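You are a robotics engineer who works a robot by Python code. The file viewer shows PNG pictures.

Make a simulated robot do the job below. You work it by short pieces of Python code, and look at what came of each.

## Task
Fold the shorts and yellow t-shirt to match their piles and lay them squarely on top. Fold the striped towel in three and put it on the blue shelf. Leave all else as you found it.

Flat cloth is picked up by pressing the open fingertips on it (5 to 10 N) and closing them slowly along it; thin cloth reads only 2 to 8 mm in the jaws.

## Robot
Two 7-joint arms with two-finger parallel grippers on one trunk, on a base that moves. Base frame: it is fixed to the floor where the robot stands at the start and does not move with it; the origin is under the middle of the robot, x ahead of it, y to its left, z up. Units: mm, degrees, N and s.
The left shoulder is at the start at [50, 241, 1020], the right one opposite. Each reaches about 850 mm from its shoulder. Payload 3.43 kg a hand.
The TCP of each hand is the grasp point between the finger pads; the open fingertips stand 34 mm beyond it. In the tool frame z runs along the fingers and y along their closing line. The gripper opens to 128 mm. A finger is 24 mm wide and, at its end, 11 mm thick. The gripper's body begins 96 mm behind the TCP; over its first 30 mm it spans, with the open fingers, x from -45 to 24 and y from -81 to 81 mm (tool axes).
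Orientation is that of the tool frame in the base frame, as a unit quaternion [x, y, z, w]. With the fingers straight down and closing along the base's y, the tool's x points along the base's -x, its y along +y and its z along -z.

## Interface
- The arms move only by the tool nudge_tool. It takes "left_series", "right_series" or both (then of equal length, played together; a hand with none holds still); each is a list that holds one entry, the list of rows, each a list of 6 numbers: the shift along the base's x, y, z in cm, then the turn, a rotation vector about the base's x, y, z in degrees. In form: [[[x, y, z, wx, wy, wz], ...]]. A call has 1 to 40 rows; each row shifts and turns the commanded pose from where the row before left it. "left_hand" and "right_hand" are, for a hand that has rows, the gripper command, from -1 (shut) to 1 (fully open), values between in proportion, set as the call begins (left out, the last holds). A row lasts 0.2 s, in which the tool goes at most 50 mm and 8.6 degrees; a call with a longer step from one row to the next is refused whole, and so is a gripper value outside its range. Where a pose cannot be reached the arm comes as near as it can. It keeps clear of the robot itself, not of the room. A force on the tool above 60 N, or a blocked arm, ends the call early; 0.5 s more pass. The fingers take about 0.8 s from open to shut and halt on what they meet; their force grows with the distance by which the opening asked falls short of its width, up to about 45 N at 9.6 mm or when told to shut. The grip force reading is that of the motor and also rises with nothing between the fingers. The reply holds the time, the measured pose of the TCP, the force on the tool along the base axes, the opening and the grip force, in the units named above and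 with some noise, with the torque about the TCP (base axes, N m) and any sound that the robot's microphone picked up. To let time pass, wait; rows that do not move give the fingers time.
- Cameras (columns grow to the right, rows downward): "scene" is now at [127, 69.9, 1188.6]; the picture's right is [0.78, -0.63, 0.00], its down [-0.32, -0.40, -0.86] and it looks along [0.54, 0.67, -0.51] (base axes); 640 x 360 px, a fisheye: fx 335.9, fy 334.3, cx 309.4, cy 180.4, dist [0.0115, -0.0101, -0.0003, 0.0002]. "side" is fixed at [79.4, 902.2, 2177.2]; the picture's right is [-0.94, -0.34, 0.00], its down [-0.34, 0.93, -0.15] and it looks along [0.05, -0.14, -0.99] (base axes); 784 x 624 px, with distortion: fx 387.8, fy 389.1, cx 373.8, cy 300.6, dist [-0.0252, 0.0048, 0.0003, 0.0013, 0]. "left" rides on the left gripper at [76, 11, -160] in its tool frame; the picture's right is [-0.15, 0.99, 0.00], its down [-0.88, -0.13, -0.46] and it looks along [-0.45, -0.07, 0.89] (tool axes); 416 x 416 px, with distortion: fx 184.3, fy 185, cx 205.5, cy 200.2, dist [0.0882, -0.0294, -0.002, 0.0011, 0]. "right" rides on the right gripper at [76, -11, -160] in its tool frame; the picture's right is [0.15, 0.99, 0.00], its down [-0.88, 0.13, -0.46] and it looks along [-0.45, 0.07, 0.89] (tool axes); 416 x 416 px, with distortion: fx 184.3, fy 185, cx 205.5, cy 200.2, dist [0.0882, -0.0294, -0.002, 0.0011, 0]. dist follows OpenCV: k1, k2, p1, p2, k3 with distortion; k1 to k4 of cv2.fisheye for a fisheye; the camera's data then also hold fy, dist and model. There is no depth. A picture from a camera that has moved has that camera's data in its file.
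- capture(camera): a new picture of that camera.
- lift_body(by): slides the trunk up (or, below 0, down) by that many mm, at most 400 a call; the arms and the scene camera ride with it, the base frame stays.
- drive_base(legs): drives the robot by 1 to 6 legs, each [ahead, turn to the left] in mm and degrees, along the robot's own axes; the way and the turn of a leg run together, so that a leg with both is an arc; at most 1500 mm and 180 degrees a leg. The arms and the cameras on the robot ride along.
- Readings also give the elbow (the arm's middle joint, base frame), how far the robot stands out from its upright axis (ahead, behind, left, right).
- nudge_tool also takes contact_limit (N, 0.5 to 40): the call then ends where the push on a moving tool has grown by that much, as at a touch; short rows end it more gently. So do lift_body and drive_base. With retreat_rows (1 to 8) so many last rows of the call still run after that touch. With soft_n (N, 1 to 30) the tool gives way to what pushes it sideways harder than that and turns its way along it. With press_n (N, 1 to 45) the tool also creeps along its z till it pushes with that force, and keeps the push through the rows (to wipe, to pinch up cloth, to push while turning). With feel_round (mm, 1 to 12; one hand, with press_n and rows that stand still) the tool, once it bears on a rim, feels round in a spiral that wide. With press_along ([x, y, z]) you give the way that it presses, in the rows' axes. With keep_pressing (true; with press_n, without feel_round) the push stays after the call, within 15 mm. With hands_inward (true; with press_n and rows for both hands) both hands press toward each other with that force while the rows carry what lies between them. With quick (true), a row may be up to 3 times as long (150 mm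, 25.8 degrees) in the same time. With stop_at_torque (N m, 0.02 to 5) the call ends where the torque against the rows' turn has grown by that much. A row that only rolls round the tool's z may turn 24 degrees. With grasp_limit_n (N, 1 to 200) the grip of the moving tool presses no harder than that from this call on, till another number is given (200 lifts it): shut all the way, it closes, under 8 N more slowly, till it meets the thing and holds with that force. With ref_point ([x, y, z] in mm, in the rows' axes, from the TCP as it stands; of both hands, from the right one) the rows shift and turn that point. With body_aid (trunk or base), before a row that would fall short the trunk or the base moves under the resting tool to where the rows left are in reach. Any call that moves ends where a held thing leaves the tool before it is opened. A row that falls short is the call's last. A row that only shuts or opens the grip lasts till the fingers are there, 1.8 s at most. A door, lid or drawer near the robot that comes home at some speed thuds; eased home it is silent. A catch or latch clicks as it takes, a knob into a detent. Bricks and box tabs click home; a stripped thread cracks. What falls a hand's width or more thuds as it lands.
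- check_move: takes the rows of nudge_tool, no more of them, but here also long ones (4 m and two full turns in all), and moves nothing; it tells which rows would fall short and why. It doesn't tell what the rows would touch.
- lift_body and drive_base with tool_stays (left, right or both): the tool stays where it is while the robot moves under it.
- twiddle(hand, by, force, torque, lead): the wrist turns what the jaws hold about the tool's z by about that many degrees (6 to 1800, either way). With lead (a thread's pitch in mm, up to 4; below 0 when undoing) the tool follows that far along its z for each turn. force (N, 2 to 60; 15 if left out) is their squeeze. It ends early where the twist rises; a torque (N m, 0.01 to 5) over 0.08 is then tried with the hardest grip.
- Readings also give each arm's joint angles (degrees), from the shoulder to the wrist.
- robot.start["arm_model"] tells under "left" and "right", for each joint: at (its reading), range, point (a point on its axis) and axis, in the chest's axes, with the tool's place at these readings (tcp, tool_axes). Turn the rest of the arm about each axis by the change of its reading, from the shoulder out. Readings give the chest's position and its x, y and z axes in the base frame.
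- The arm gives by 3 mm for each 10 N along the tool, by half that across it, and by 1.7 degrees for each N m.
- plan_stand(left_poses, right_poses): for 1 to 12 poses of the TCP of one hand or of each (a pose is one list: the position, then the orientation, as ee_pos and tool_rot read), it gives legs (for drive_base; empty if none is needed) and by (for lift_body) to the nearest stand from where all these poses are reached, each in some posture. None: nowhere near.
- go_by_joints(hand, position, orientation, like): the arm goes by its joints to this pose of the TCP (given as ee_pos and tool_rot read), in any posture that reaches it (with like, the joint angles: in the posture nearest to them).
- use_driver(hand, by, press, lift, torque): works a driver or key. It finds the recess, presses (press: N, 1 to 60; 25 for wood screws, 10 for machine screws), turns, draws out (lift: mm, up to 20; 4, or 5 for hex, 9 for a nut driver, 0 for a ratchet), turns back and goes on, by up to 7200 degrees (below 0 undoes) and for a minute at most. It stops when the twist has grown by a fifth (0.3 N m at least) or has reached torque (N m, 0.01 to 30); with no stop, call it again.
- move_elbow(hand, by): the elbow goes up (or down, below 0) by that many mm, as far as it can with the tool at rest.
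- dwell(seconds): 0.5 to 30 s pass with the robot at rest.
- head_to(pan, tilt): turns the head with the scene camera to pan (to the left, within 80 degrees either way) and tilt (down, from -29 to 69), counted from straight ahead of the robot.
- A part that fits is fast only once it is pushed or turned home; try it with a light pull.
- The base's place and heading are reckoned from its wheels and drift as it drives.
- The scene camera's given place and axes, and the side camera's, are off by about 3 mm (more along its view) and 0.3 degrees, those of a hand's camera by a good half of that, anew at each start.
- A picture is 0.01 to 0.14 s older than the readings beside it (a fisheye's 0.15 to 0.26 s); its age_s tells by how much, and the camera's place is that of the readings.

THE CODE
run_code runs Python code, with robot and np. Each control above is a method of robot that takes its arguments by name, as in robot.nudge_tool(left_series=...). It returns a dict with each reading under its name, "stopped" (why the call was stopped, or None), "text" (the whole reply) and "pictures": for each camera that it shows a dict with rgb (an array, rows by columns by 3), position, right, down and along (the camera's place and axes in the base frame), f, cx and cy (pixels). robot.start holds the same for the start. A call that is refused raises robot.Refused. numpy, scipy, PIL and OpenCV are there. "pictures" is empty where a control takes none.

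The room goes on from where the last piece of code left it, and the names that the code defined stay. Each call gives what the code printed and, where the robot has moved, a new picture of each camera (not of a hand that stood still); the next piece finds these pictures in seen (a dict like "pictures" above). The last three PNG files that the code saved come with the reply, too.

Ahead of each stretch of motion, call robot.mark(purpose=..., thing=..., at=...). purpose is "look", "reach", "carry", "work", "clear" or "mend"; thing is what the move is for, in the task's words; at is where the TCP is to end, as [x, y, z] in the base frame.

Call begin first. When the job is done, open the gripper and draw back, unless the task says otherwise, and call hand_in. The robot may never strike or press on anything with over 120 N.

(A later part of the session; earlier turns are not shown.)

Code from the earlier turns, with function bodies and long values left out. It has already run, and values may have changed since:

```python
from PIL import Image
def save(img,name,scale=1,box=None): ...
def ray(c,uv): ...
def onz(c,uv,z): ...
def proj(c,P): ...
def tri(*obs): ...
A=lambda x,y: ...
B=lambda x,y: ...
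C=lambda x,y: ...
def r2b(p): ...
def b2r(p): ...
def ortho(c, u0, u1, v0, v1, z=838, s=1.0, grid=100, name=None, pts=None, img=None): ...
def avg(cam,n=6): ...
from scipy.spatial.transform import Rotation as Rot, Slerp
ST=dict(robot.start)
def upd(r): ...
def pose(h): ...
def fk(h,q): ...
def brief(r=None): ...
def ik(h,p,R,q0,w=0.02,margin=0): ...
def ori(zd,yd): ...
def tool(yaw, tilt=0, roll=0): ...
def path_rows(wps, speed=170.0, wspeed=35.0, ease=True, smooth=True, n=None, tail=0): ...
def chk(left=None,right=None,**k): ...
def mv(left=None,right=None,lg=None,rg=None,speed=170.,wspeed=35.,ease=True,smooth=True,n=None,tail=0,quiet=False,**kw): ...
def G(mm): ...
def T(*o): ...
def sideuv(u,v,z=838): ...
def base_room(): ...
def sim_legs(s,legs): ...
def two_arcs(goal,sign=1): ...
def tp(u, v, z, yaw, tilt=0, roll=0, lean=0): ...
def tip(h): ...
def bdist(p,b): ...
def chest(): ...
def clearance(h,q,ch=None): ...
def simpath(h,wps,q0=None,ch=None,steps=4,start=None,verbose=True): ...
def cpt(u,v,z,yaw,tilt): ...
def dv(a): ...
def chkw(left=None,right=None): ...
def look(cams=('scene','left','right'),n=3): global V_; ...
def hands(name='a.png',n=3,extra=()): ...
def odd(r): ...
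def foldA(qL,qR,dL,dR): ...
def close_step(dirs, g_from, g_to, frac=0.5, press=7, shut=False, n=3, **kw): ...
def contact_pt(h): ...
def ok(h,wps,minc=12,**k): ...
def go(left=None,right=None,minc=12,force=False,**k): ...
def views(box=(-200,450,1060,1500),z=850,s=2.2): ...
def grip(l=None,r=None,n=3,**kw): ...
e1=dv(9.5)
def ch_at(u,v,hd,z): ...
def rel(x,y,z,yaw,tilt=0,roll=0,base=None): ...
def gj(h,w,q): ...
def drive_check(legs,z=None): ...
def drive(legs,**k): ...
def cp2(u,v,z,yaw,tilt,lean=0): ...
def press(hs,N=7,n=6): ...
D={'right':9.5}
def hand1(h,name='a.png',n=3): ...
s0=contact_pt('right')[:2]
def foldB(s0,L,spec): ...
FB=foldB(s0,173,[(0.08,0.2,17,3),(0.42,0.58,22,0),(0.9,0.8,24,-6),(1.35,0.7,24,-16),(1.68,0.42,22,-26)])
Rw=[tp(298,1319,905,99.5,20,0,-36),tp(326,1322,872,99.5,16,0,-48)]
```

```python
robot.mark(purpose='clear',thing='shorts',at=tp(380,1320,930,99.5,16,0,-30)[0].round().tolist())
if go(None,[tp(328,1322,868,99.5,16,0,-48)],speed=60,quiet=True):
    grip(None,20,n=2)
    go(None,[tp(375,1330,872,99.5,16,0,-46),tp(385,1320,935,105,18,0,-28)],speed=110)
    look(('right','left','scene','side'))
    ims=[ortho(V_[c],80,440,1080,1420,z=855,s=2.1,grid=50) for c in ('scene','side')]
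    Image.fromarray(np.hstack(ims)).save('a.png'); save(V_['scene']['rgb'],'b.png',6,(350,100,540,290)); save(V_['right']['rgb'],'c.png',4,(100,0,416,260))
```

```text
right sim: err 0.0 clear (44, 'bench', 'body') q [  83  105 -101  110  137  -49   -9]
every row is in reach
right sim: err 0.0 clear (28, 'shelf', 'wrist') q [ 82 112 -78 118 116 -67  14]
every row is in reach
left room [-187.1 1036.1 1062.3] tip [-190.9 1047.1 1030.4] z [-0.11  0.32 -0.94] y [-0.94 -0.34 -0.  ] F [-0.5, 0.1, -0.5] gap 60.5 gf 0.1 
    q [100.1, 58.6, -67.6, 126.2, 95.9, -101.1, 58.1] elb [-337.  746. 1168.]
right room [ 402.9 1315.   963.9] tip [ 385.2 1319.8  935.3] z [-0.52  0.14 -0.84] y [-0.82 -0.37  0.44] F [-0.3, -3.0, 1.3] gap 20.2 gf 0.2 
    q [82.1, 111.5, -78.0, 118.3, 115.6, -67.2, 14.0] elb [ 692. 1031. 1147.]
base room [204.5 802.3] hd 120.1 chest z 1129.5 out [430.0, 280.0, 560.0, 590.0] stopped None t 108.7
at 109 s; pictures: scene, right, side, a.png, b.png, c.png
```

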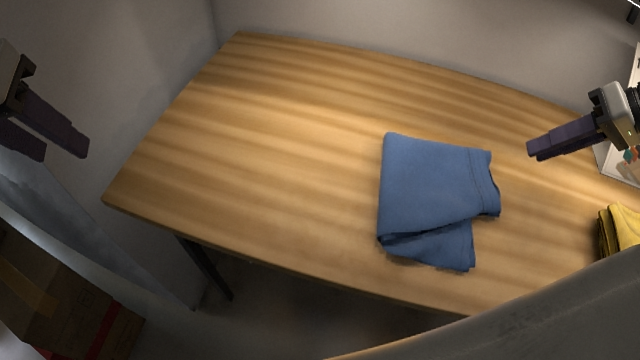

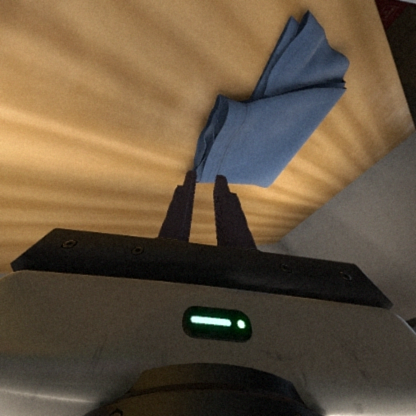

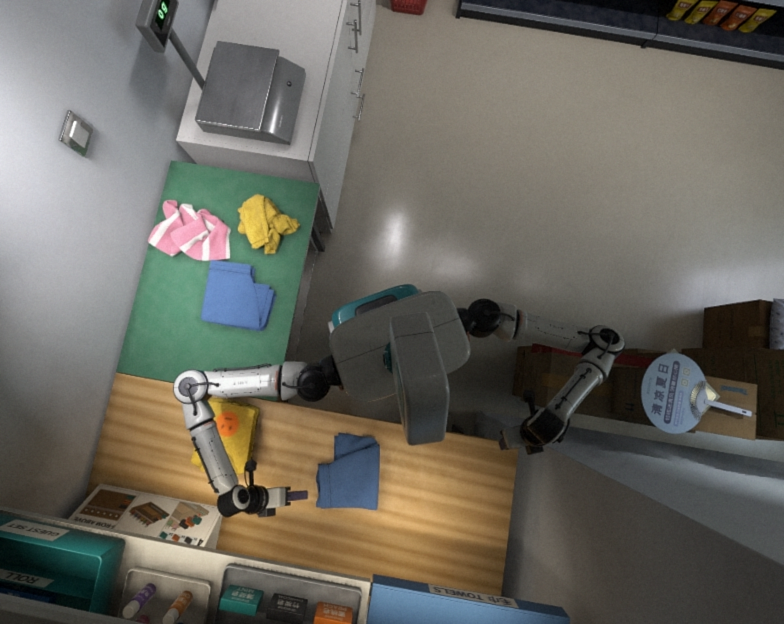

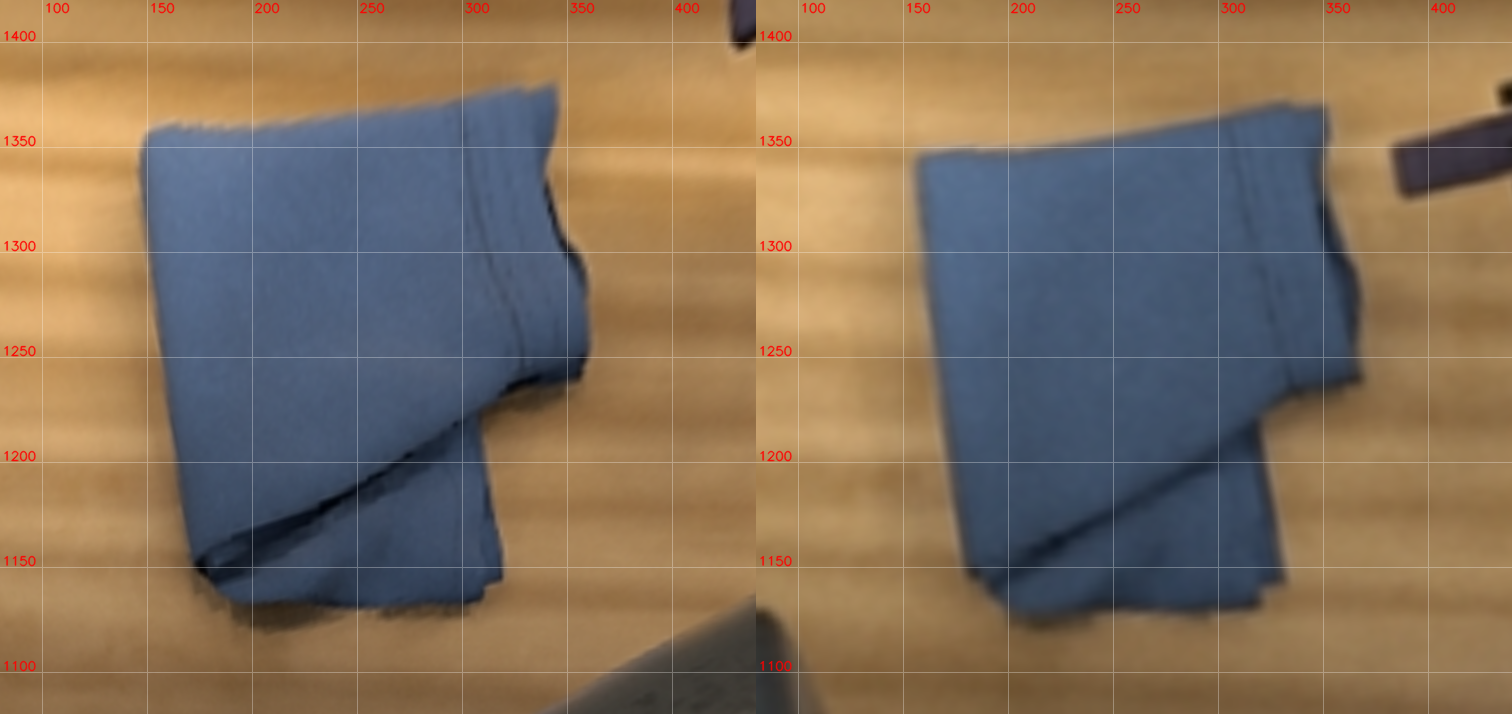

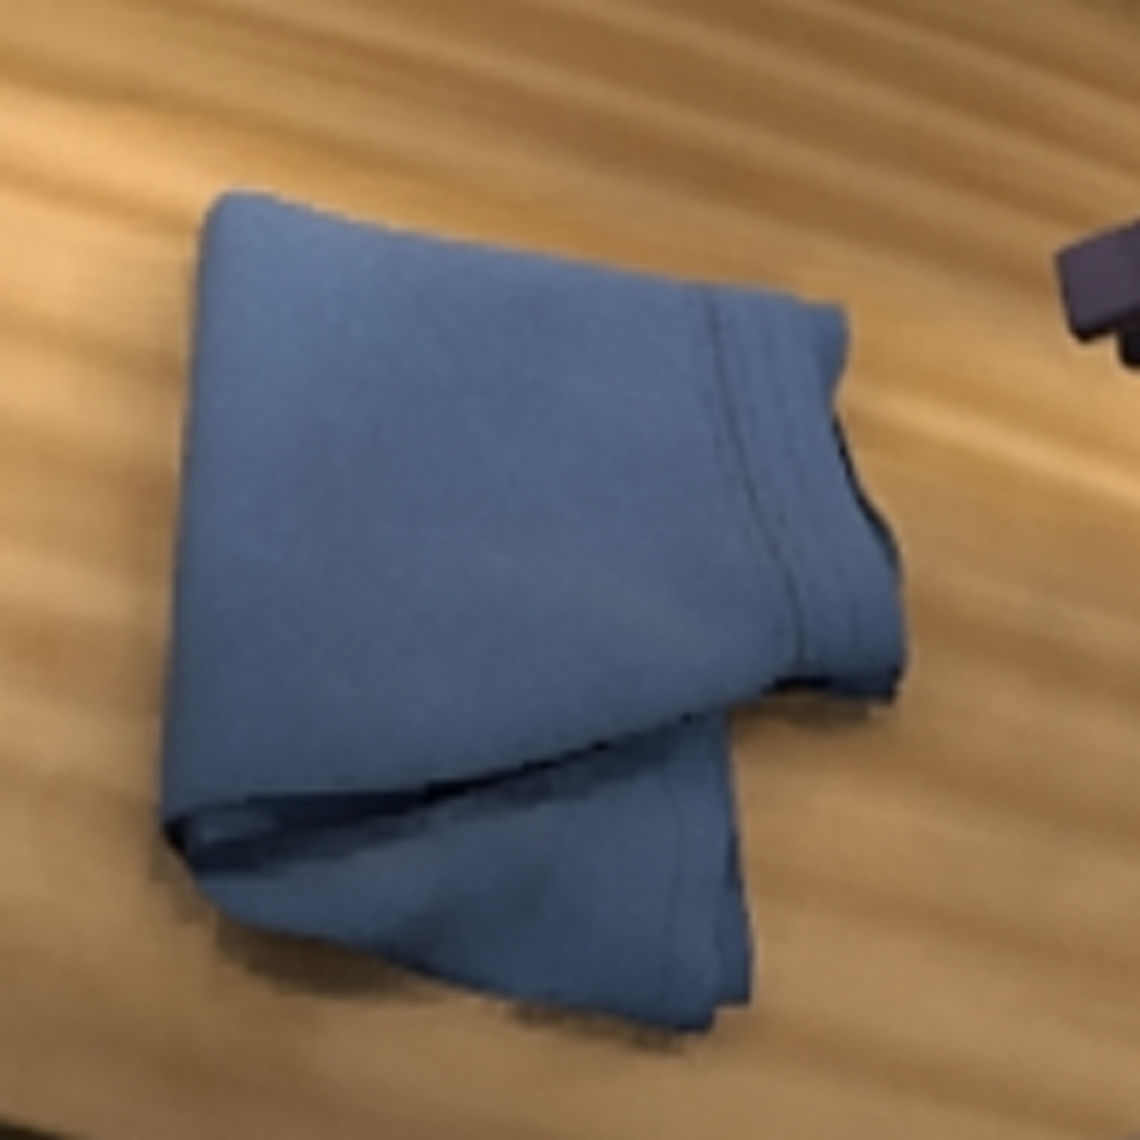

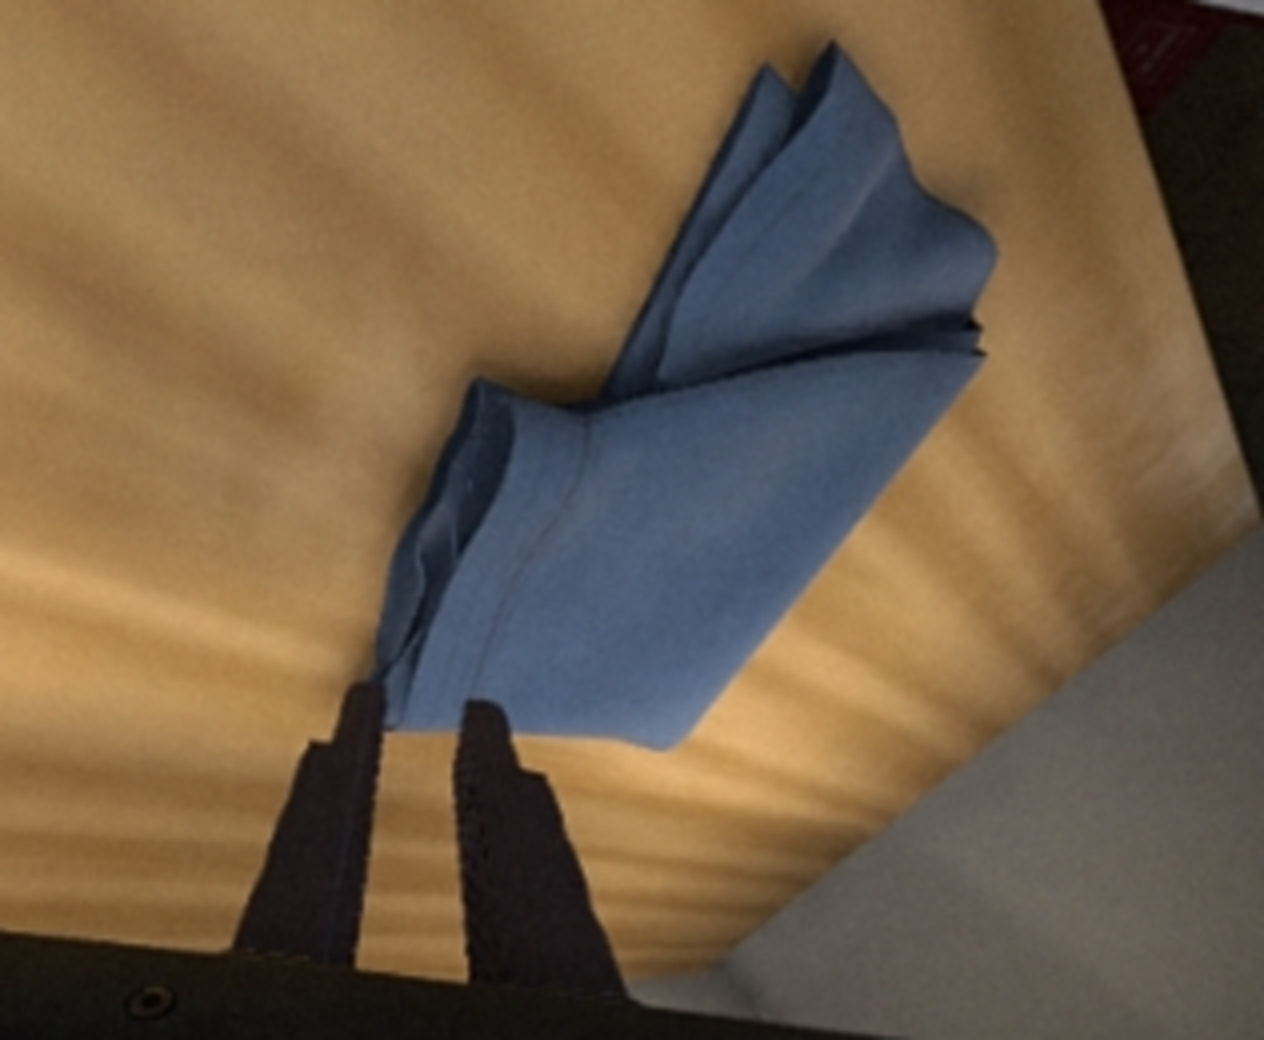

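```python
ec=dv(97); en=dv(7)
gL=np.array([168,1190.])+21*en; gR=np.array([149,1326.])+21*en
Lw=[tp(20,1130,960,105,24),cp2(*gL,895,97,28,4),cp2(*gL,852,97,28,5)]
Rw=[tp(250,1310,925,100,18,0,-8),cp2(*gR,890,97,15,4),cp2(*gR,852,97,15,5)]
LL=[cp2(*(gL+50*en-15*ec),930,97,28,0),cp2(*(gL+90*en-20*ec),1120,97,28,0)]; RL=[cp2(*(gR+50*en-15*ec),930,97,17,0),cp2(*(gR+90*en-20*ec),1120,97,17,0)]
qL_=simpath('left',Lw+LL); qR_=simpath('right',Rw+RL); chkw(Lw+LL,Rw+RL)
def hh_clear(qL,qR):
    def sp(h,q):
        p,R,pts=fk(h,q); s=[(pts[3]*(1-t)+pts[5]*t,45) for t in np.linspace(0,1,8)]+[(pts[5],58),(p+R@[0,0,-150],45),(p+R@[0,0,-190],45),(p+R@[85,0,-175],28)]
        s+=[(p+R@[-10,y,z],36) for y in(-55,-20,20,55) for z in(-110,-140)]+[(p+R@[0,0,z],18) for z in(-70,-30,0,20)]
        return np.array([a for a,b in s]),np.array([b for a,b in s])
    a,ra=sp('left',qL); b,rb=sp('right',qR)
    return (np.linalg.norm(a[:,None]-b[None],axis=2)-ra[:,None]-rb[None]).min().round()
print('hand-hand',hh_clear(qL_,qR_))
def layposes(v,z,lean,tl=28,tr=17):
    return cp2(686,v-1,z,1,tl,lean),cp2(823,v+1,z,1,tr,lean)
path=[layposes(625,1110,0),layposes(650,1060,0),layposes(740,970,-10),layposes(825,885,-25)]
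for b in[(260,640,20),(280,680,20),(280,700,10),(290,640,30),(280,740,10)]:
    print(b); ch=ch_at(*b,1180)
    for i,(h,q) in enumerate((('left',qL_),('right',qR_))):
        out=[]
        for p in path:
            q,e=ik(h,(p[i][0]-ch[0])@ch[1],ch[1].T@p[i][1].as_matrix(),q); out.append((int(q[1]),int(q[3]),int(q[5]),round(e)))
        print('  ',h,out)
```

```text
left q [ 98  17 -80 124  79 -97  91] err 0.0 elb [-240.  947. 1174.] (56, 'cartons', 'elbow')
left q [ 92 -11 -90 103  64 -86  91] err 0.0 elb [-112. 1022. 1142.] (101, 'lwall', 'elbow')
left q [ 88 -10 -95 103  59 -81  93] err 0.0 elb [-115. 1021. 1119.] (111, 'bench', 'body')
left q [105 -23 -90  93  76 -85  95] err 0.7 elb [ -42. 1025. 1203.] (133, 'bench', 'body')
left q [150 -23 -90  72 123 -75  74] err 10.5 elb [  21.  915. 1369.] (180, 'shelf', 'body')
right q [ 85  75 -73 131  81 -87  74] err 0.0 elb [ 595. 1197. 1126.] (37, 'shelf', 'wrist')
right q [  86   46  -81  110   74 -100   85] err 0.0 elb [ 457. 1267. 1117.] (44, 'shelf', 'wrist')
right q [ 83  46 -84 110  70 -97  86] err 0.0 elb [ 454. 1267. 1102.] (48, 'shelf', 'wrist')
right q [ 89  59 -76 121  79 -99  82] err 0.0 elb [ 524. 1244. 1131.] (48, 'shelf', 'wrist')
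right q [ 121   57  -80  106  101 -115   72] err 0.0 elb [ 527. 1225. 1228.] (14, 'shelf', 'body')
left hand would fall short: row 4, 5 (row 4: the arm would meet the robot's body; short by 40.0 mm and 2.0 degrees; no clear posture reaches the last pose from here; it does with the tool turned by [8.0, -25.0, -14.0] degrees about the base axes; with body_aid the robot looks for a place from which the rows are in reach)
hand-hand 9.0
(260, 640, 20)
   left [(-9, 87, -66, 0), (-7, 96, -58, 0), (-8, 105, -54, 0), (-18, 104, -56, 0)]
   right [(37, 90, -102, 0), (35, 92, -97, 0), (29, 91, -80, 0), (25, 86, -59, 0)]
(280, 680, 20)
   left [(-15, 84, -67, 0), (-13, 94, -59, 0), (-14, 104, -54, 0), (-22, 103, -59, 0)]
   right [(44, 99, -103, 0), (42, 102, -98, 0), (37, 101, -81, 0), (33, 97, -59, 0)]
(280, 700, 10)
   left [(-11, 88, -68, 0), (-9, 98, -61, 0), (-10, 109, -55, 0), (-21, 108, -57, 0)]
   right [(33, 90, -100, 0), (31, 93, -95, 0), (25, 93, -79, 0), (22, 88, -59, 0)]
(290, 640, 30)
   left [(-15, 86, -64, 0), (-13, 95, -57, 0), (-15, 104, -51, 0), (-22, 102, -58, 0)]
   right [(52, 106, -107, 0), (50, 109, -102, 0), (45, 108, -83, 0), (41, 104, -60, 0)]
(280, 740, 10)
   left [(-18, 80, -70, 0), (-15, 90, -62, 0), (-17, 102, -57, 0), (-22, 102, -64, 0)]
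   right [(40, 94, -100, 0), (38, 97, -95, 0), (32, 98, -79, 0), (29, 93, -58, 0)]
at 109 s; pictures: scene, side
```

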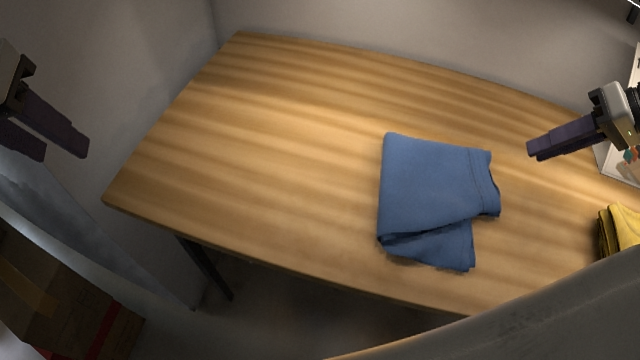

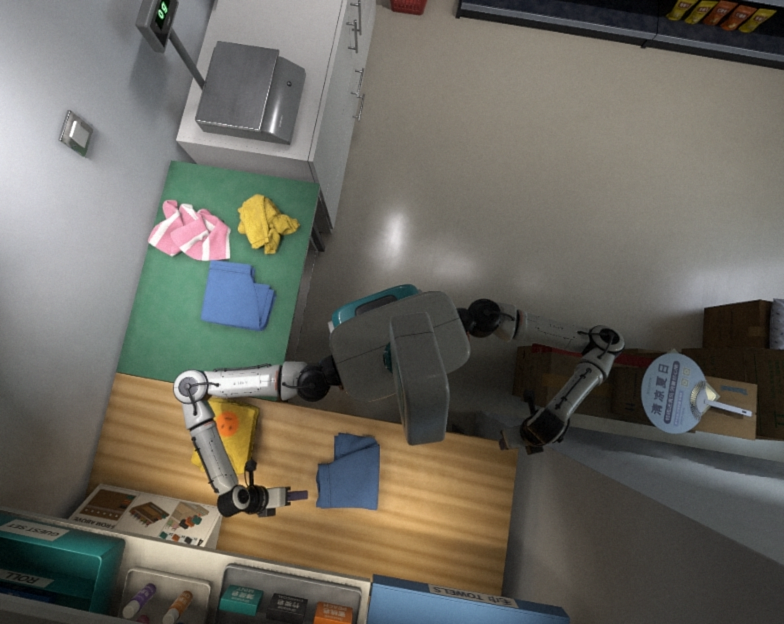

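```python
Lw=[tp(20,1130,960,105,24),cp2(*gL,895,97,30,4),cp2(*gL,852,97,30,5)]
Rw=[tp(250,1305,935,100,18,0,-8),cp2(*gR,890,97,15,4),cp2(*gR,852,97,15,5)]
LL=[cp2(*(gL+35*en-15*ec),920,97,30,0),cp2(*(gL+70*en-40*ec),1040,97,30,0)]; RL=[cp2(*(gR+35*en-15*ec),920,97,15,0),cp2(*(gR+70*en-40*ec),1040,97,15,0)]
for legs in([[-85,-14]],):
    drive_check(legs); b=sim_legs(base_room(),legs); ch=ch_at(*b,1130)
    out={}
    for h,w in(('left',Lw+LL),('right',Rw+RL)):
        p,R,_=fk(h,ST[h+'_joint angles']); st=(ch[1]@p+ch[0],Rot.from_matrix(ch[1]@R))
        print(b2r(st[0]).round()); out[h]=simpath(h,w,ch=ch,start=st); print('wrist rel',fk(h,out[h])[2][5].round())
    print(hh_clear(out['left'],out['right']))
```

```text
drive to [238. 724. 106.] arms (44, 'shelf', 'wrist', 'right') body 37
[ -86. 1047. 1062.]
left q [ 95  33 -79 122  76 -98  85] err 0.0 elb [-230.  921. 1156.] (87, 'cartons', 'elbow')
left q [ 89   6 -88 103  60 -87  87] err 0.0 elb [-108. 1000. 1125.] (122, 'lwall', 'elbow')
left q [ 85   7 -92 103  54 -82  88] err 0.0 elb [-112.  997. 1101.] (109, 'bench', 'body')
left q [ 92  -4 -86  97  63 -94  90] err 0.0 elb [ -56. 1012. 1143.] (128, 'bench', 'body')
left q [ 104  -11  -74   89   73 -103   87] err 0.0 elb [ -12. 1006. 1208.] (205, 'shelf', 'body')
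wrist rel [ 290. -126.  150.]
[ 554. 1176.  964.]
right q [ 92  43 -81 100  81 -84  61] err 0.0 elb [ 578. 1124. 1140.] (72, 'shelf', 'wrist')
right q [ 92  16 -88  70  76 -89  64] err 0.0 elb [ 434. 1149. 1140.] (44, 'shelf', 'wrist')
right q [ 89  15 -91  69  73 -87  65] err 0.0 elb [ 429. 1149. 1122.] (48, 'shelf', 'wrist')
right q [ 93  26 -85  81  79 -90  64] err 0.0 elb [ 490. 1147. 1149.] (43, 'shelf', 'wrist')
right q [ 105   30  -79   83   87 -102   62] err 0.0 elb [ 515. 1135. 1203.] (36, 'shelf', 'body')
wrist rel [ 491. -156.  174.]
19.0
at 109 s; pictures: none, as the robot has not moved
```

```python
robot.mark(purpose='reach',thing='shorts',at=Rw[-1][0].round().tolist())
if drive([[-85,-14]]):
    if go(Lw[:2],Rw[:2],speed=170,lg=G(54),rg=G(54)):
        look(('scene','left','right','side'))
        pts=[gL-32*en,gL+32*en,gR-32*en,gR+32*en]
        ims=[ortho(V_[c],80,400,1100,1400,z=855,s=2.2,grid=50,pts=pts) for c in ('scene','left','right','side')]
        Image.fromarray(np.vstack([np.hstack(ims[:2]),np.hstack(ims[2:])])).save('a.png')
```

```text
drive to [238. 724. 106.] arms (44, 'shelf', 'wrist', 'right') body 37
left room [ -84.2 1044.2 1062.3] tip [ -85.2 1055.8 1030.4] z [-0.03  0.34 -0.94] y [-0.99 -0.1  -0.01] F [-0.1, 0.6, -0.4] gap 60.5 gf 0.1 
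    q [100.1, 58.6, -67.5, 126.2, 95.9, -101.1, 58.1] elb [-299.  798. 1168.]
right room [ 555.8 1173.1  963.6] tip [ 539.7 1182.2  935.1] z [-0.47  0.27 -0.84] y [-0.88 -0.16  0.45] F [0.3, -2.2, 1.6] gap 20.2 gf 0.0 
    q [82.1, 111.7, -78.2, 118.5, 115.7, -66.8, 14.1] elb [ 767.  827. 1147.]
base room [237.5 719. ] hd 106.0 chest z 1129.5 out [430.0, 280.0, 560.0, 590.0] stopped None t 110.6
left sim: err 0.0 clear (89, 'cartons', 'elbow') q [ 89   6 -88 103  60 -86  87]
right sim: err 0.0 clear (44, 'shelf', 'wrist') q [ 91  15 -87  69  74 -90  63]
every row is in reach
left room [ 187.7 1185.5  930.3] tip [ 187.9 1202.6  900.9] z [ 0.01  0.5  -0.87] y [-0.99 -0.09 -0.06] F [-2.1, 0.6, -0.1] gap 54.4 gf 0.1 
    q [88.3, 6.4, -87.8, 102.8, 59.1, -86.7, 86.6] elb [-106.  997. 1123.]
right room [ 167.4 1330.5  925.3] tip [ 168.7 1339.6  892.6] z [ 0.04  0.27 -0.96] y [-0.99 -0.1  -0.07] F [-0.4, -0.1, 1.6] gap 54.4 gf 0.0 
    q [89.9, 15.1, -85.6, 69.0, 73.0, -90.8, 62.9] elb [ 432. 1146. 1132.]
base room [237.5 718.9] hd 106.0 chest z 1131.3 out [630.0, 280.0, 310.0, 370.0] stopped None t 114.7
at 115 s; pictures: scene, right, left, side, a.png
```

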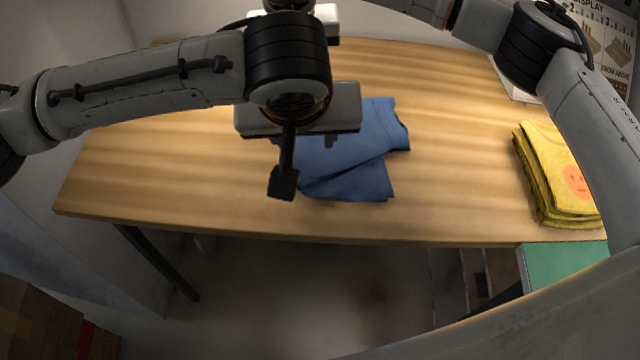

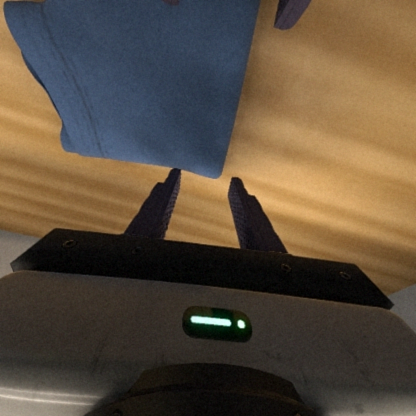

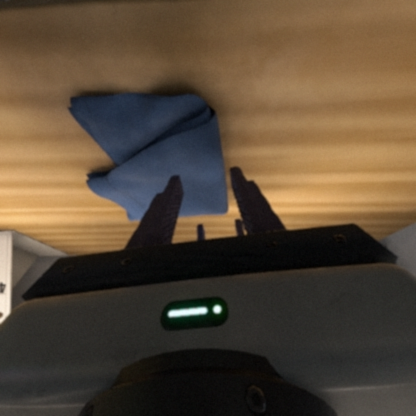

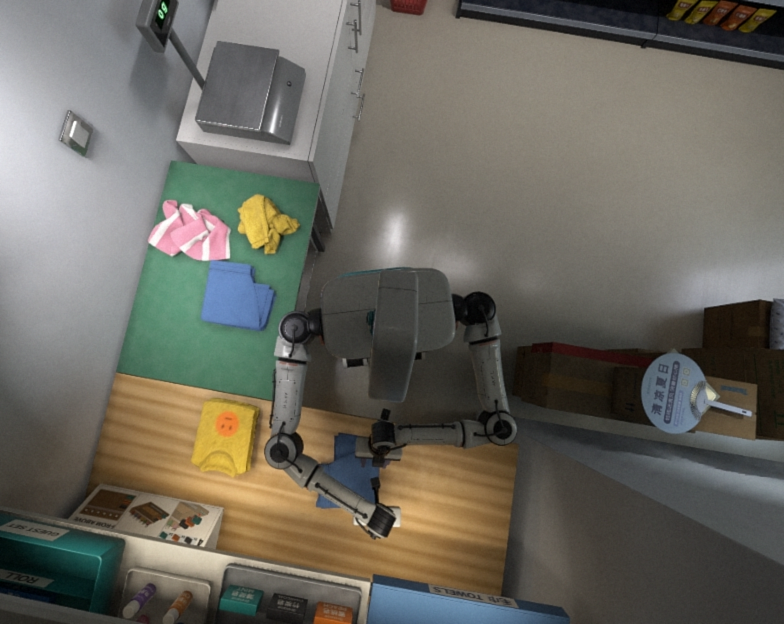

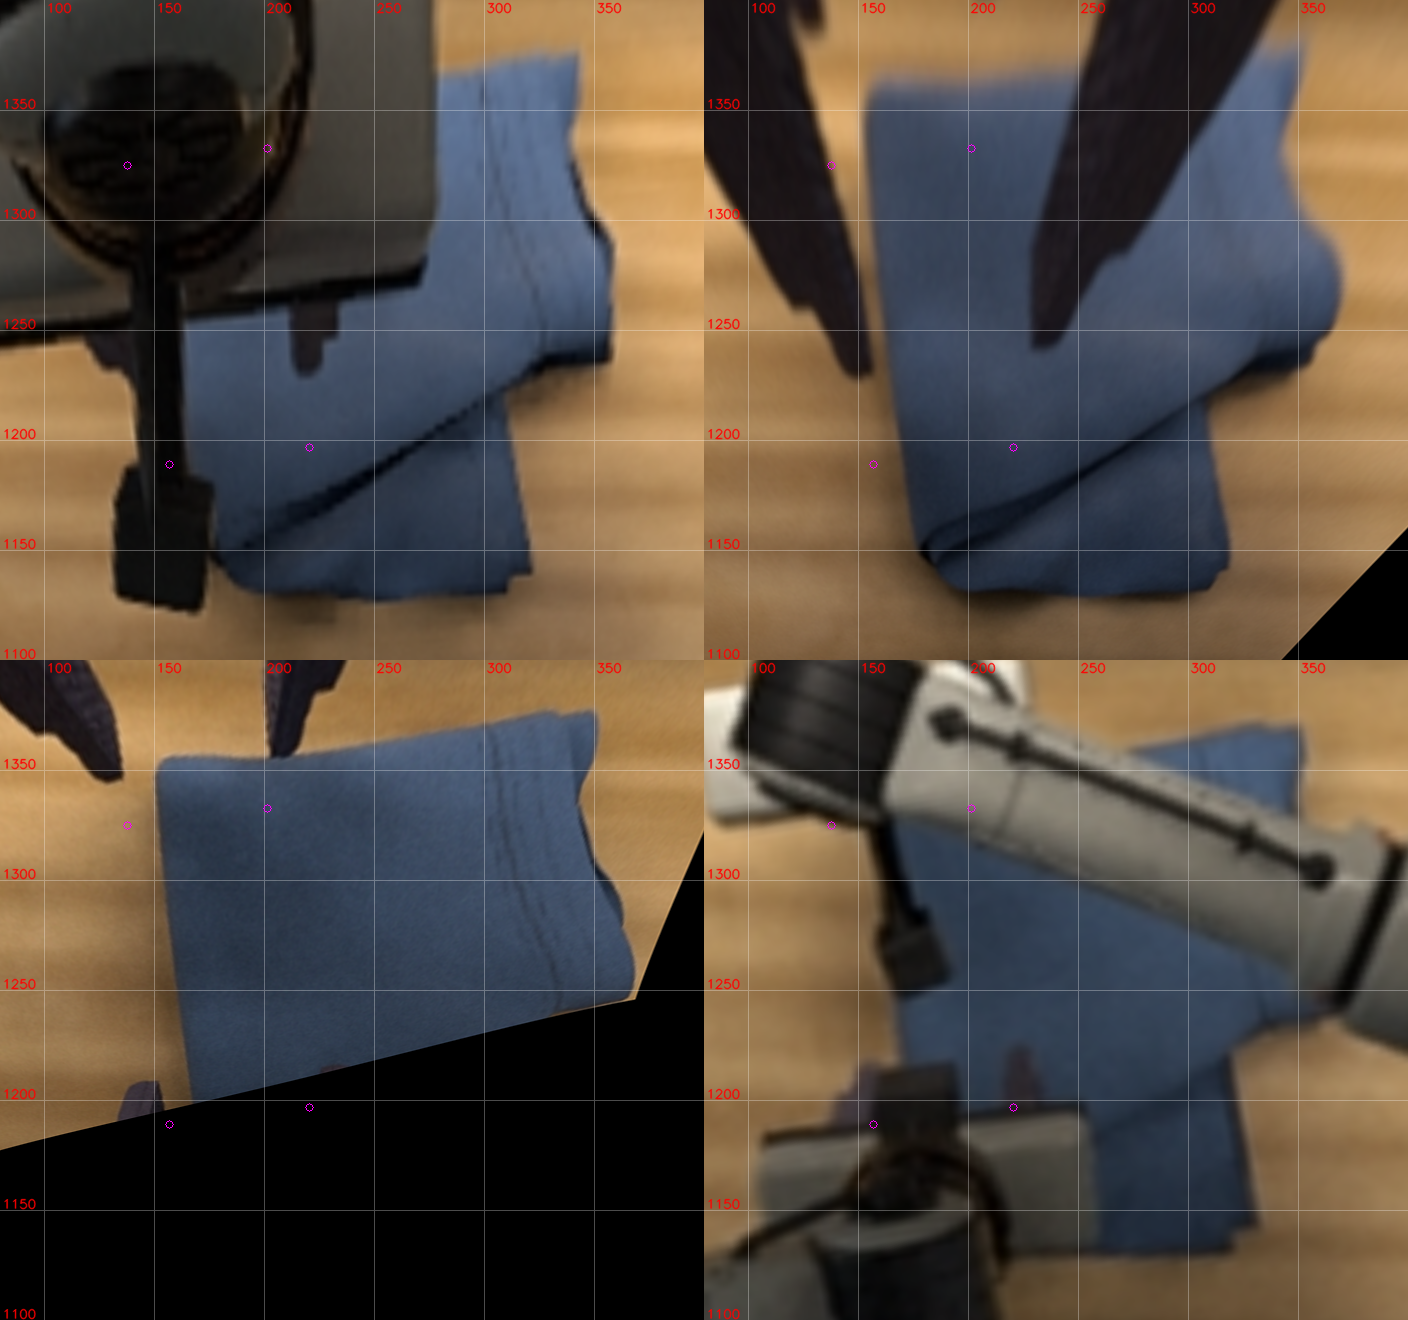

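```python
gL=gL+2*en; gR=gR+2*en-4*ec
if go(cp2(*gL,853,97,30,5),cp2(*gR,853,97,15,5),speed=90,quiet=True):
    robot.mark(purpose='work',thing='shorts',at=cp2(*(gR+18*en),846,97,15,5)[0].round().tolist())
    press(['left','right'],7,7); brief()
    D={'left':7,'right':7}
    close_step(D,54,38,n=2); close_step(D,38,24,n=2); brief(); hands()
```

```text
left sim: err 0.0 clear (110, 'bench', 'body') q [ 84   7 -92 103  54 -83  88]
right sim: err 0.0 clear (55, 'shelf', 'wrist') q [ 87  15 -88  70  71 -88  64]
every row is in reach
left room [ 188.1 1185.8  881.6] tip [ 188.9 1203.   852.3] z [ 0.02  0.51 -0.86] y [-0.99 -0.08 -0.07] F [-1.4, -0.3, 4.1] gap 54.4 gf 0.0 
    q [83.0, 7.0, -91.8, 102.6, 52.8, -82.5, 87.7] elb [-109.  993. 1093.]
right room [ 168.8 1327.   882.8] tip [ 170.4 1336.1  850.1] z [ 0.05  0.27 -0.96] y [-0.99 -0.1  -0.08] F [-1.6, -1.4, 3.5] gap 54.4 gf 0.0 
    q [85.8, 15.3, -87.1, 69.9, 70.0, -87.8, 64.3] elb [ 433. 1145. 1110.]
base room [237.5 718.8] hd 106.0 chest z 1131.4 out [630.0, 280.0, 310.0, 370.0] stopped None t 118.0
left room [ 202.4 1187.4  881.6] tip [ 203.2 1204.9  852.4] z [ 0.03  0.51 -0.86] y [-0.99 -0.08 -0.08] F [-2.8, 0.2, 6.6] gap 24.5 gf 1.9 
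    q [82.7, 4.5, -91.7, 100.8, 52.1, -82.8, 88.3] elb [ -96.  997. 1091.]
right room [ 183.9 1329.4  881.9] tip [ 185.7 1338.3  849.1] z [ 0.05  0.26 -0.96] y [-0.99 -0.1  -0.08] F [0.2, -2.2, 6.5] gap 22.3 gf 2.3 
    q [85.5, 17.7, -86.9, 71.6, 70.0, -88.0, 63.6] elb [ 446. 1145. 1109.]
base room [237.5 718.8] hd 106.0 chest z 1131.4 out [620.0, 280.0, 300.0, 380.0] stopped None t 120.1
at 121 s; pictures: scene, right, left, side, a.png
```

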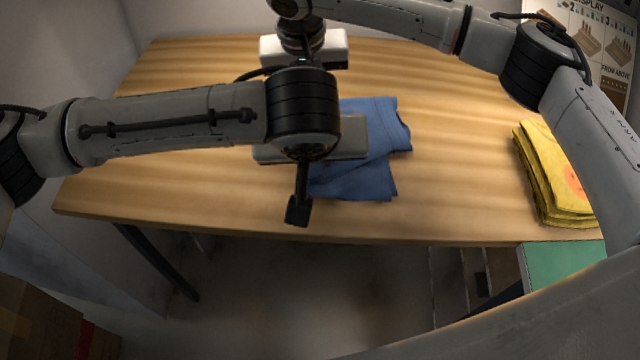

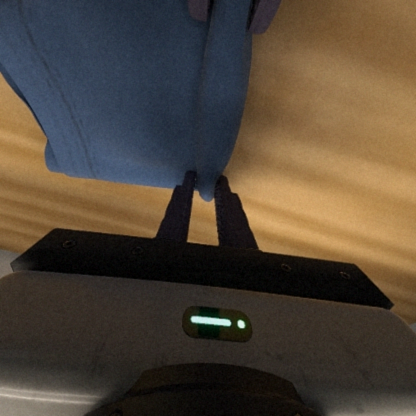

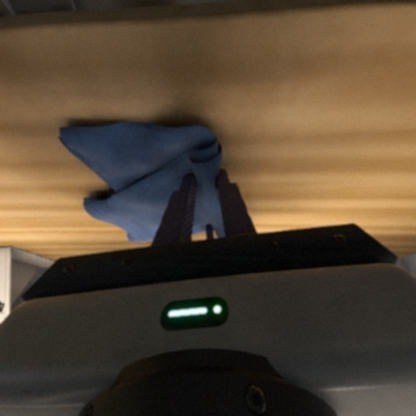

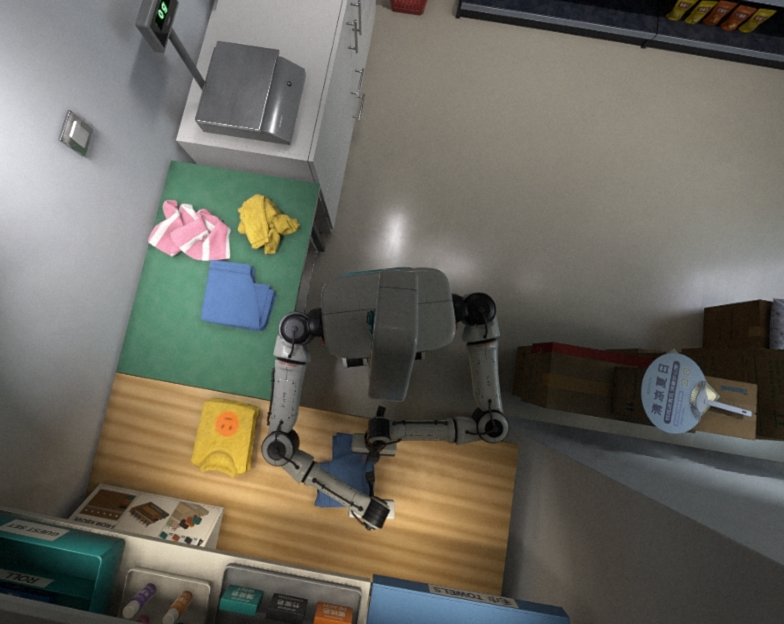

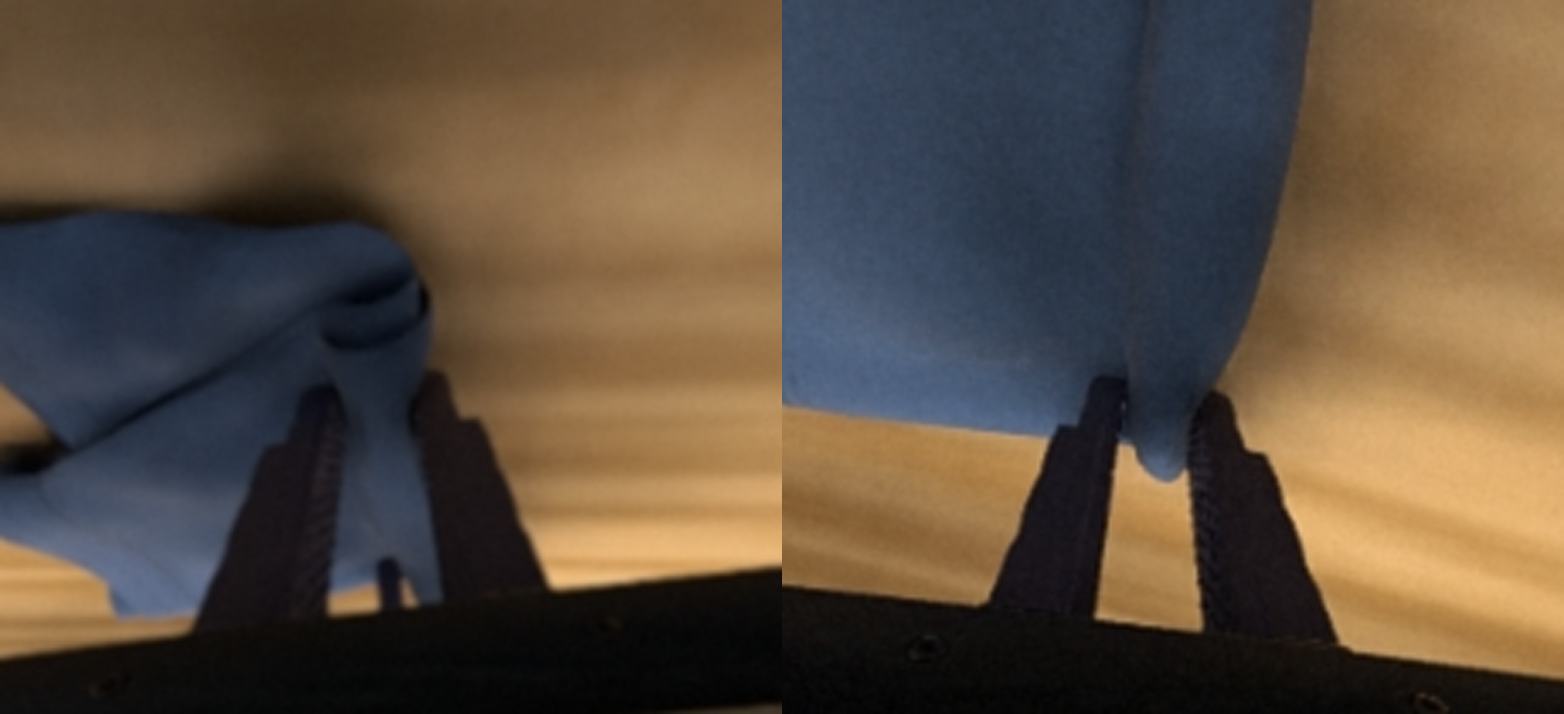

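```python
close_step(D,23,11,shut=True,n=5,grasp_limit_n=35); brief()
gL2=contact_pt('left')[:2]; gR2=contact_pt('right')[:2]; print(gL2,gR2)
LL=[cp2(*(gL2+12*en-5*ec),900,97,30,2),cp2(*(gL2+50*en-20*ec),980,97,30,0)]; RL=[cp2(*(gR2+12*en-5*ec),900,97,15,2),cp2(*(gR2+50*en-20*ec),980,97,15,0)]
robot.mark(purpose='carry',thing='shorts',at=cp2(823,826,885,1,17,-25)[0].round().tolist())
if min(ST['left_grip_force'],ST['right_grip_force'])>8:
    if go(LL,RL,speed=110): hands(extra=('scene',)); save(V_['scene']['rgb'],'b.png',4,(200,40,480,260))
else: hands()
```

```text
left room [ 208.2 1188.7  882.5] tip [ 209.2 1206.   853.3] z [ 0.03  0.51 -0.86] y [-0.99 -0.08 -0.08] F [-1.4, -0.2, 7.8] gap 9.7 gf 28.0 
    q [82.6, 3.6, -91.4, 99.7, 52.4, -82.7, 87.8] elb [ -91.  998. 1091.]
right room [ 189.1 1328.7  882.6] tip [ 190.8 1337.8  849.9] z [ 0.05  0.27 -0.96] y [-0.99 -0.1  -0.08] F [0.3, -3.4, 8.1] gap 8.3 gf 33.7 
    q [85.3, 18.9, -86.7, 73.0, 69.8, -87.9, 63.8] elb [ 453. 1146. 1108.]
base room [237.5 718.8] hd 106.0 chest z 1131.4 out [620.0, 280.0, 300.0, 390.0] stopped None t 126.5
[ 210.5170617  1195.71317683] [ 192.29579345 1326.325841  ]
left sim: err 0.0 clear (132, 'bench', 'body') q [ 97 -11 -80  89  66 -99  86]
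right sim: err 0.0 clear (43, 'shelf', 'wrist') q [ 96  31 -78  84  80 -98  60]
every row is in reach
left off by 3.7 mm 0.1 deg
right off by 3.8 mm 0.3 deg
left room [ 264.1 1175.4 1011.8] tip [ 262.  1192.2  982.3] z [-0.06  0.5  -0.87] y [-0.99 -0.12  0.  ] F [-2.2, 0.9, -1.4] gap 8.6 gf 32.5 
    q [96.6, -11.0, -79.9, 88.6, 66.1, -98.7, 86.9] elb [ -13. 1011. 1168.]
right room [ 245.1 1316.8 1012.6] tip [ 244.2 1325.5  979.7] z [-0.03  0.26 -0.97] y [-0.99 -0.12 -0.01] F [1.2, -0.6, -1.2] gap 7.9 gf 31.5 
    q [95.8, 30.7, -78.3, 83.8, 79.9, -98.3, 60.4] elb [ 516. 1139. 1162.]
base room [237.5 718.9] hd 106.0 chest z 1129.6 out [590.0, 280.0, 300.0, 450.0] stopped None t 128.9
at 130 s; pictures: scene, right, left, side, a.png, b.png
```

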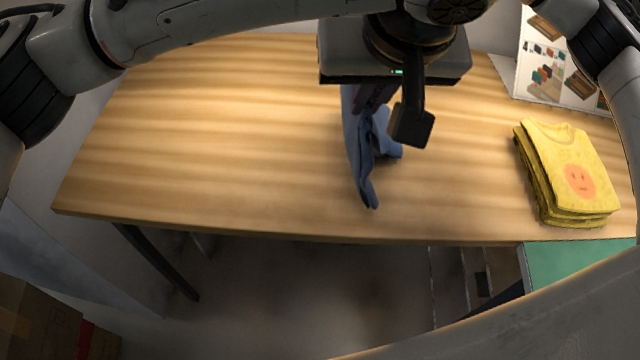

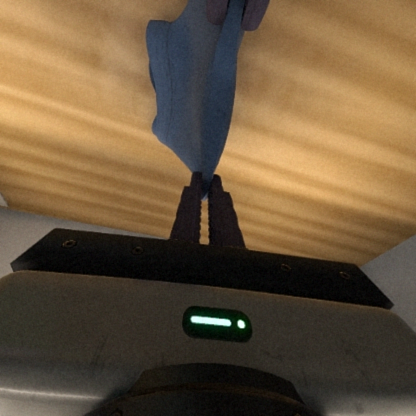

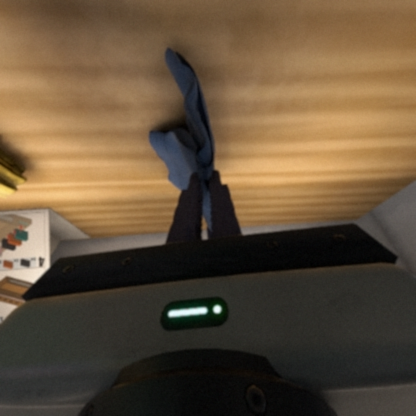

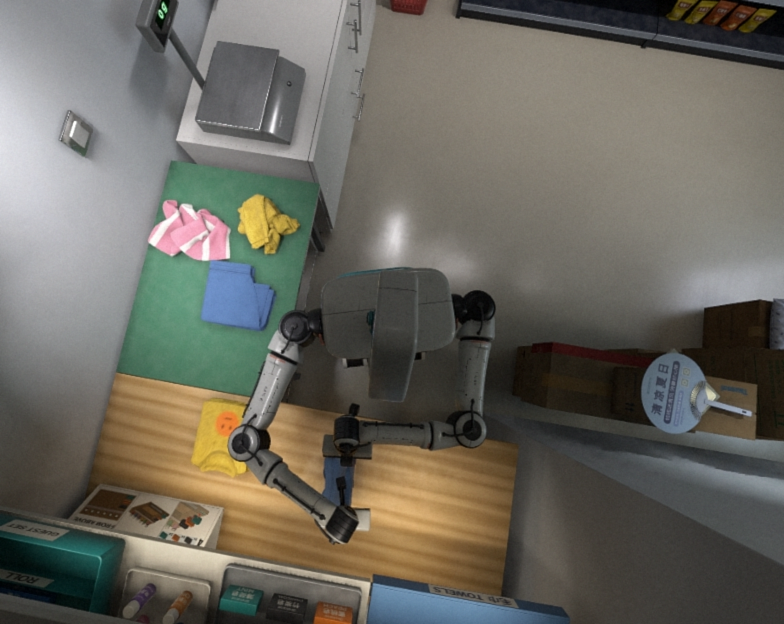

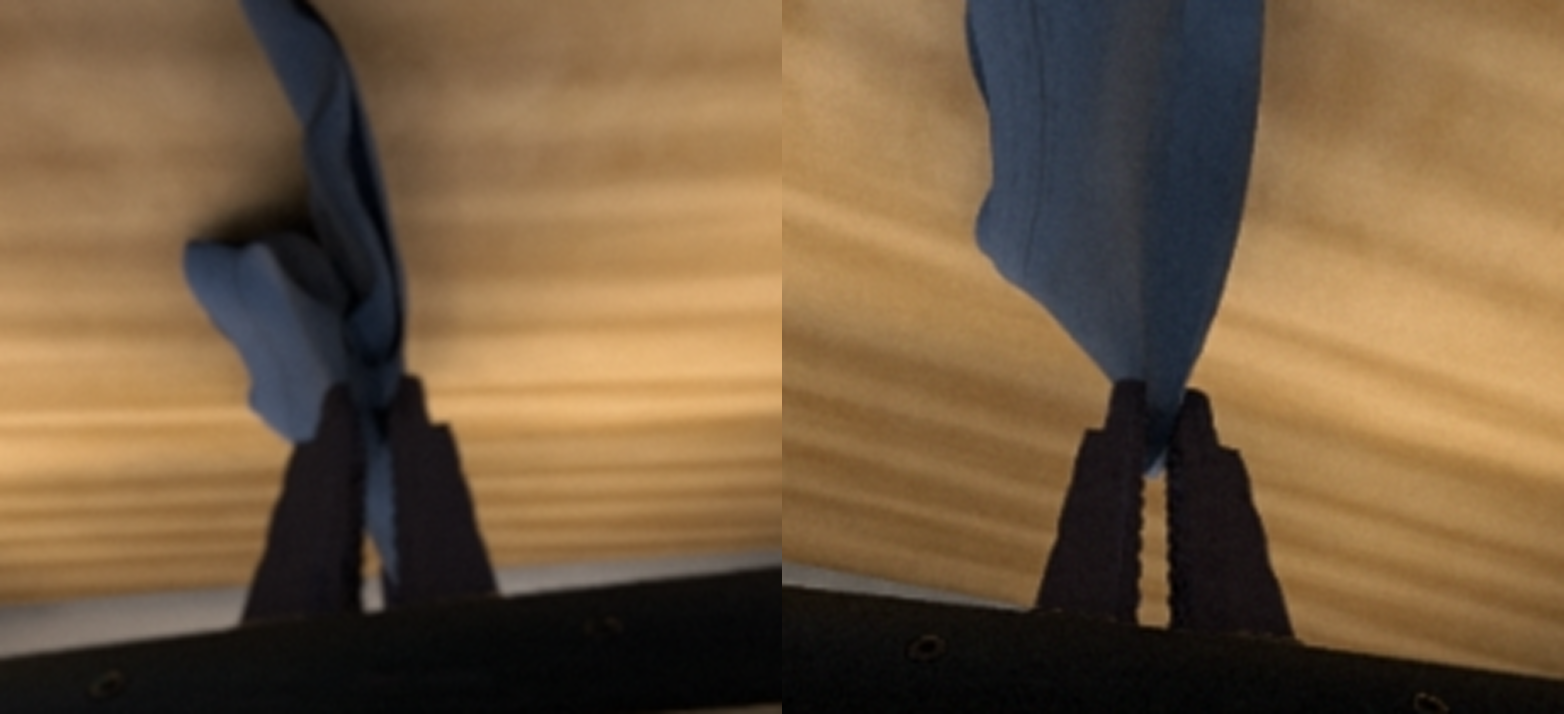

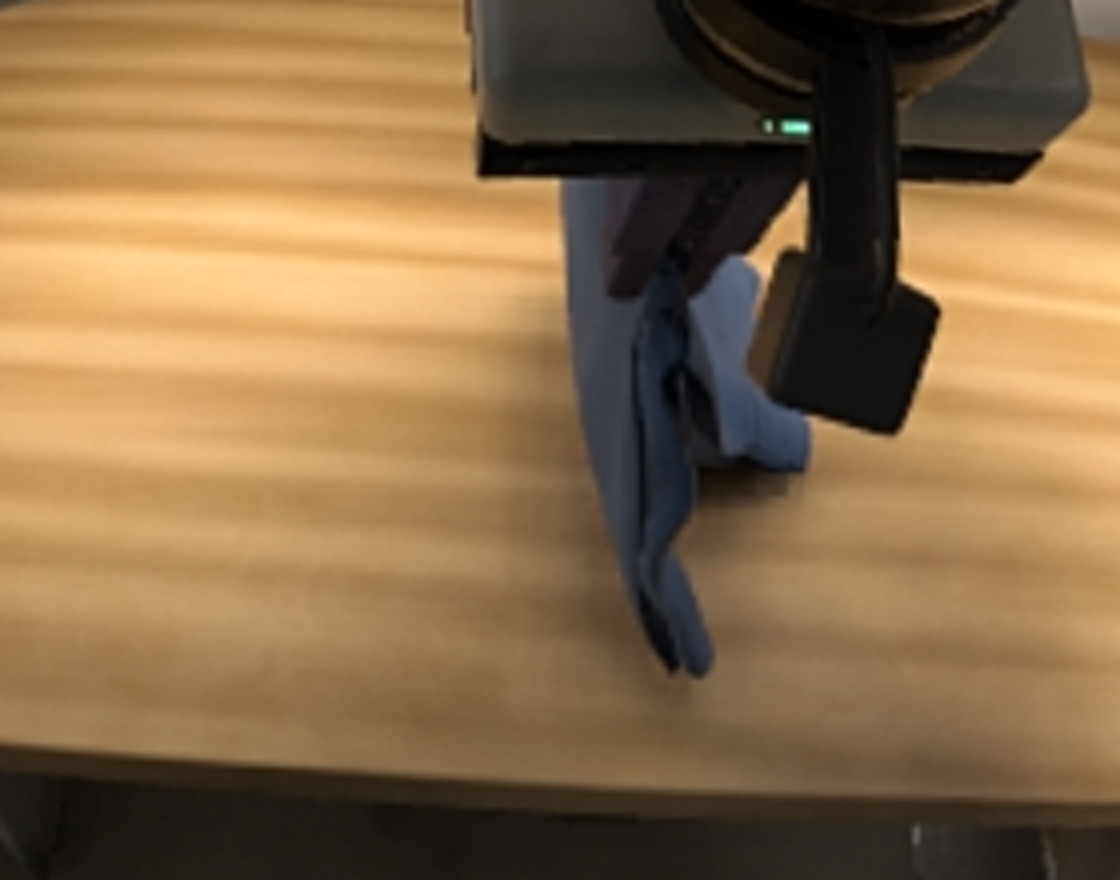

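```python
def shifted(h,d):
    p,R=pose(h); return (p+r2b(d),R)
if go(shifted('left',[3,-12,38]),shifted('right',[3,-12,40]),speed=130,quiet=True):
    print([clearance(h,ST[h+'_joint angles'],(chest()[0]+[0,0,90],chest()[1])) for h in('left','right')])
    odd(upd(robot.lift_body(by=90)))
    if drive([[-75,-20],[0,-69]]):
        upd(robot.head_to(pan=3,tilt=55)); look(('scene','left','right','side'))
        ims=[ortho(V_[c],560,940,540,920,z=866,s=1.9,grid=50) for c in ('scene','left','right','side')]
        Image.fromarray(np.vstack([np.hstack(ims[:2]),np.hstack(ims[2:])])).save('a.png')
```

```text
left sim: err 0.0 clear (199, 'shelf', 'body') q [ 100  -12  -76   88   69 -102   87]
right sim: err 0.0 clear (37, 'shelf', 'body') q [ 100   30  -76   84   83 -103   61]
every row is in reach
[(196, 'shelf', 'body'), (27, 'shelf', 'body')]
drive to [245. 645.  17.] arms (43, 'shelf', 'body', 'right') body 28
left room [ 690.7  634.6 1139.8] tip [ 707.4  637.3 1110.3] z [ 0.49  0.08 -0.87] y [-0.16  0.99  0.  ] F [1.2, 0.1, -1.2] gap 8.6 gf 32.9 
    q [104.6, -10.9, -79.5, 88.1, 74.0, -98.1, 87.9] elb [ 521.  908. 1298.]
right room [ 831.2  658.6 1141.5] tip [ 839.8  660.  1108.6] z [ 0.25  0.04 -0.97] y [-0.15  0.99  0.  ] F [-3.3, -0.2, 0.5] gap 7.2 gf 33.0 
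    q [99.4, 30.5, -76.2, 83.9, 82.9, -102.4, 61.1] elb [ 672.  384. 1269.]
base room [248.9 647.9] hd 18.0 chest z 1218.9 out [580.0, 280.0, 300.0, 450.0] stopped None t 137.3
at 140 s; pictures: scene, right, left, side, a.png
```

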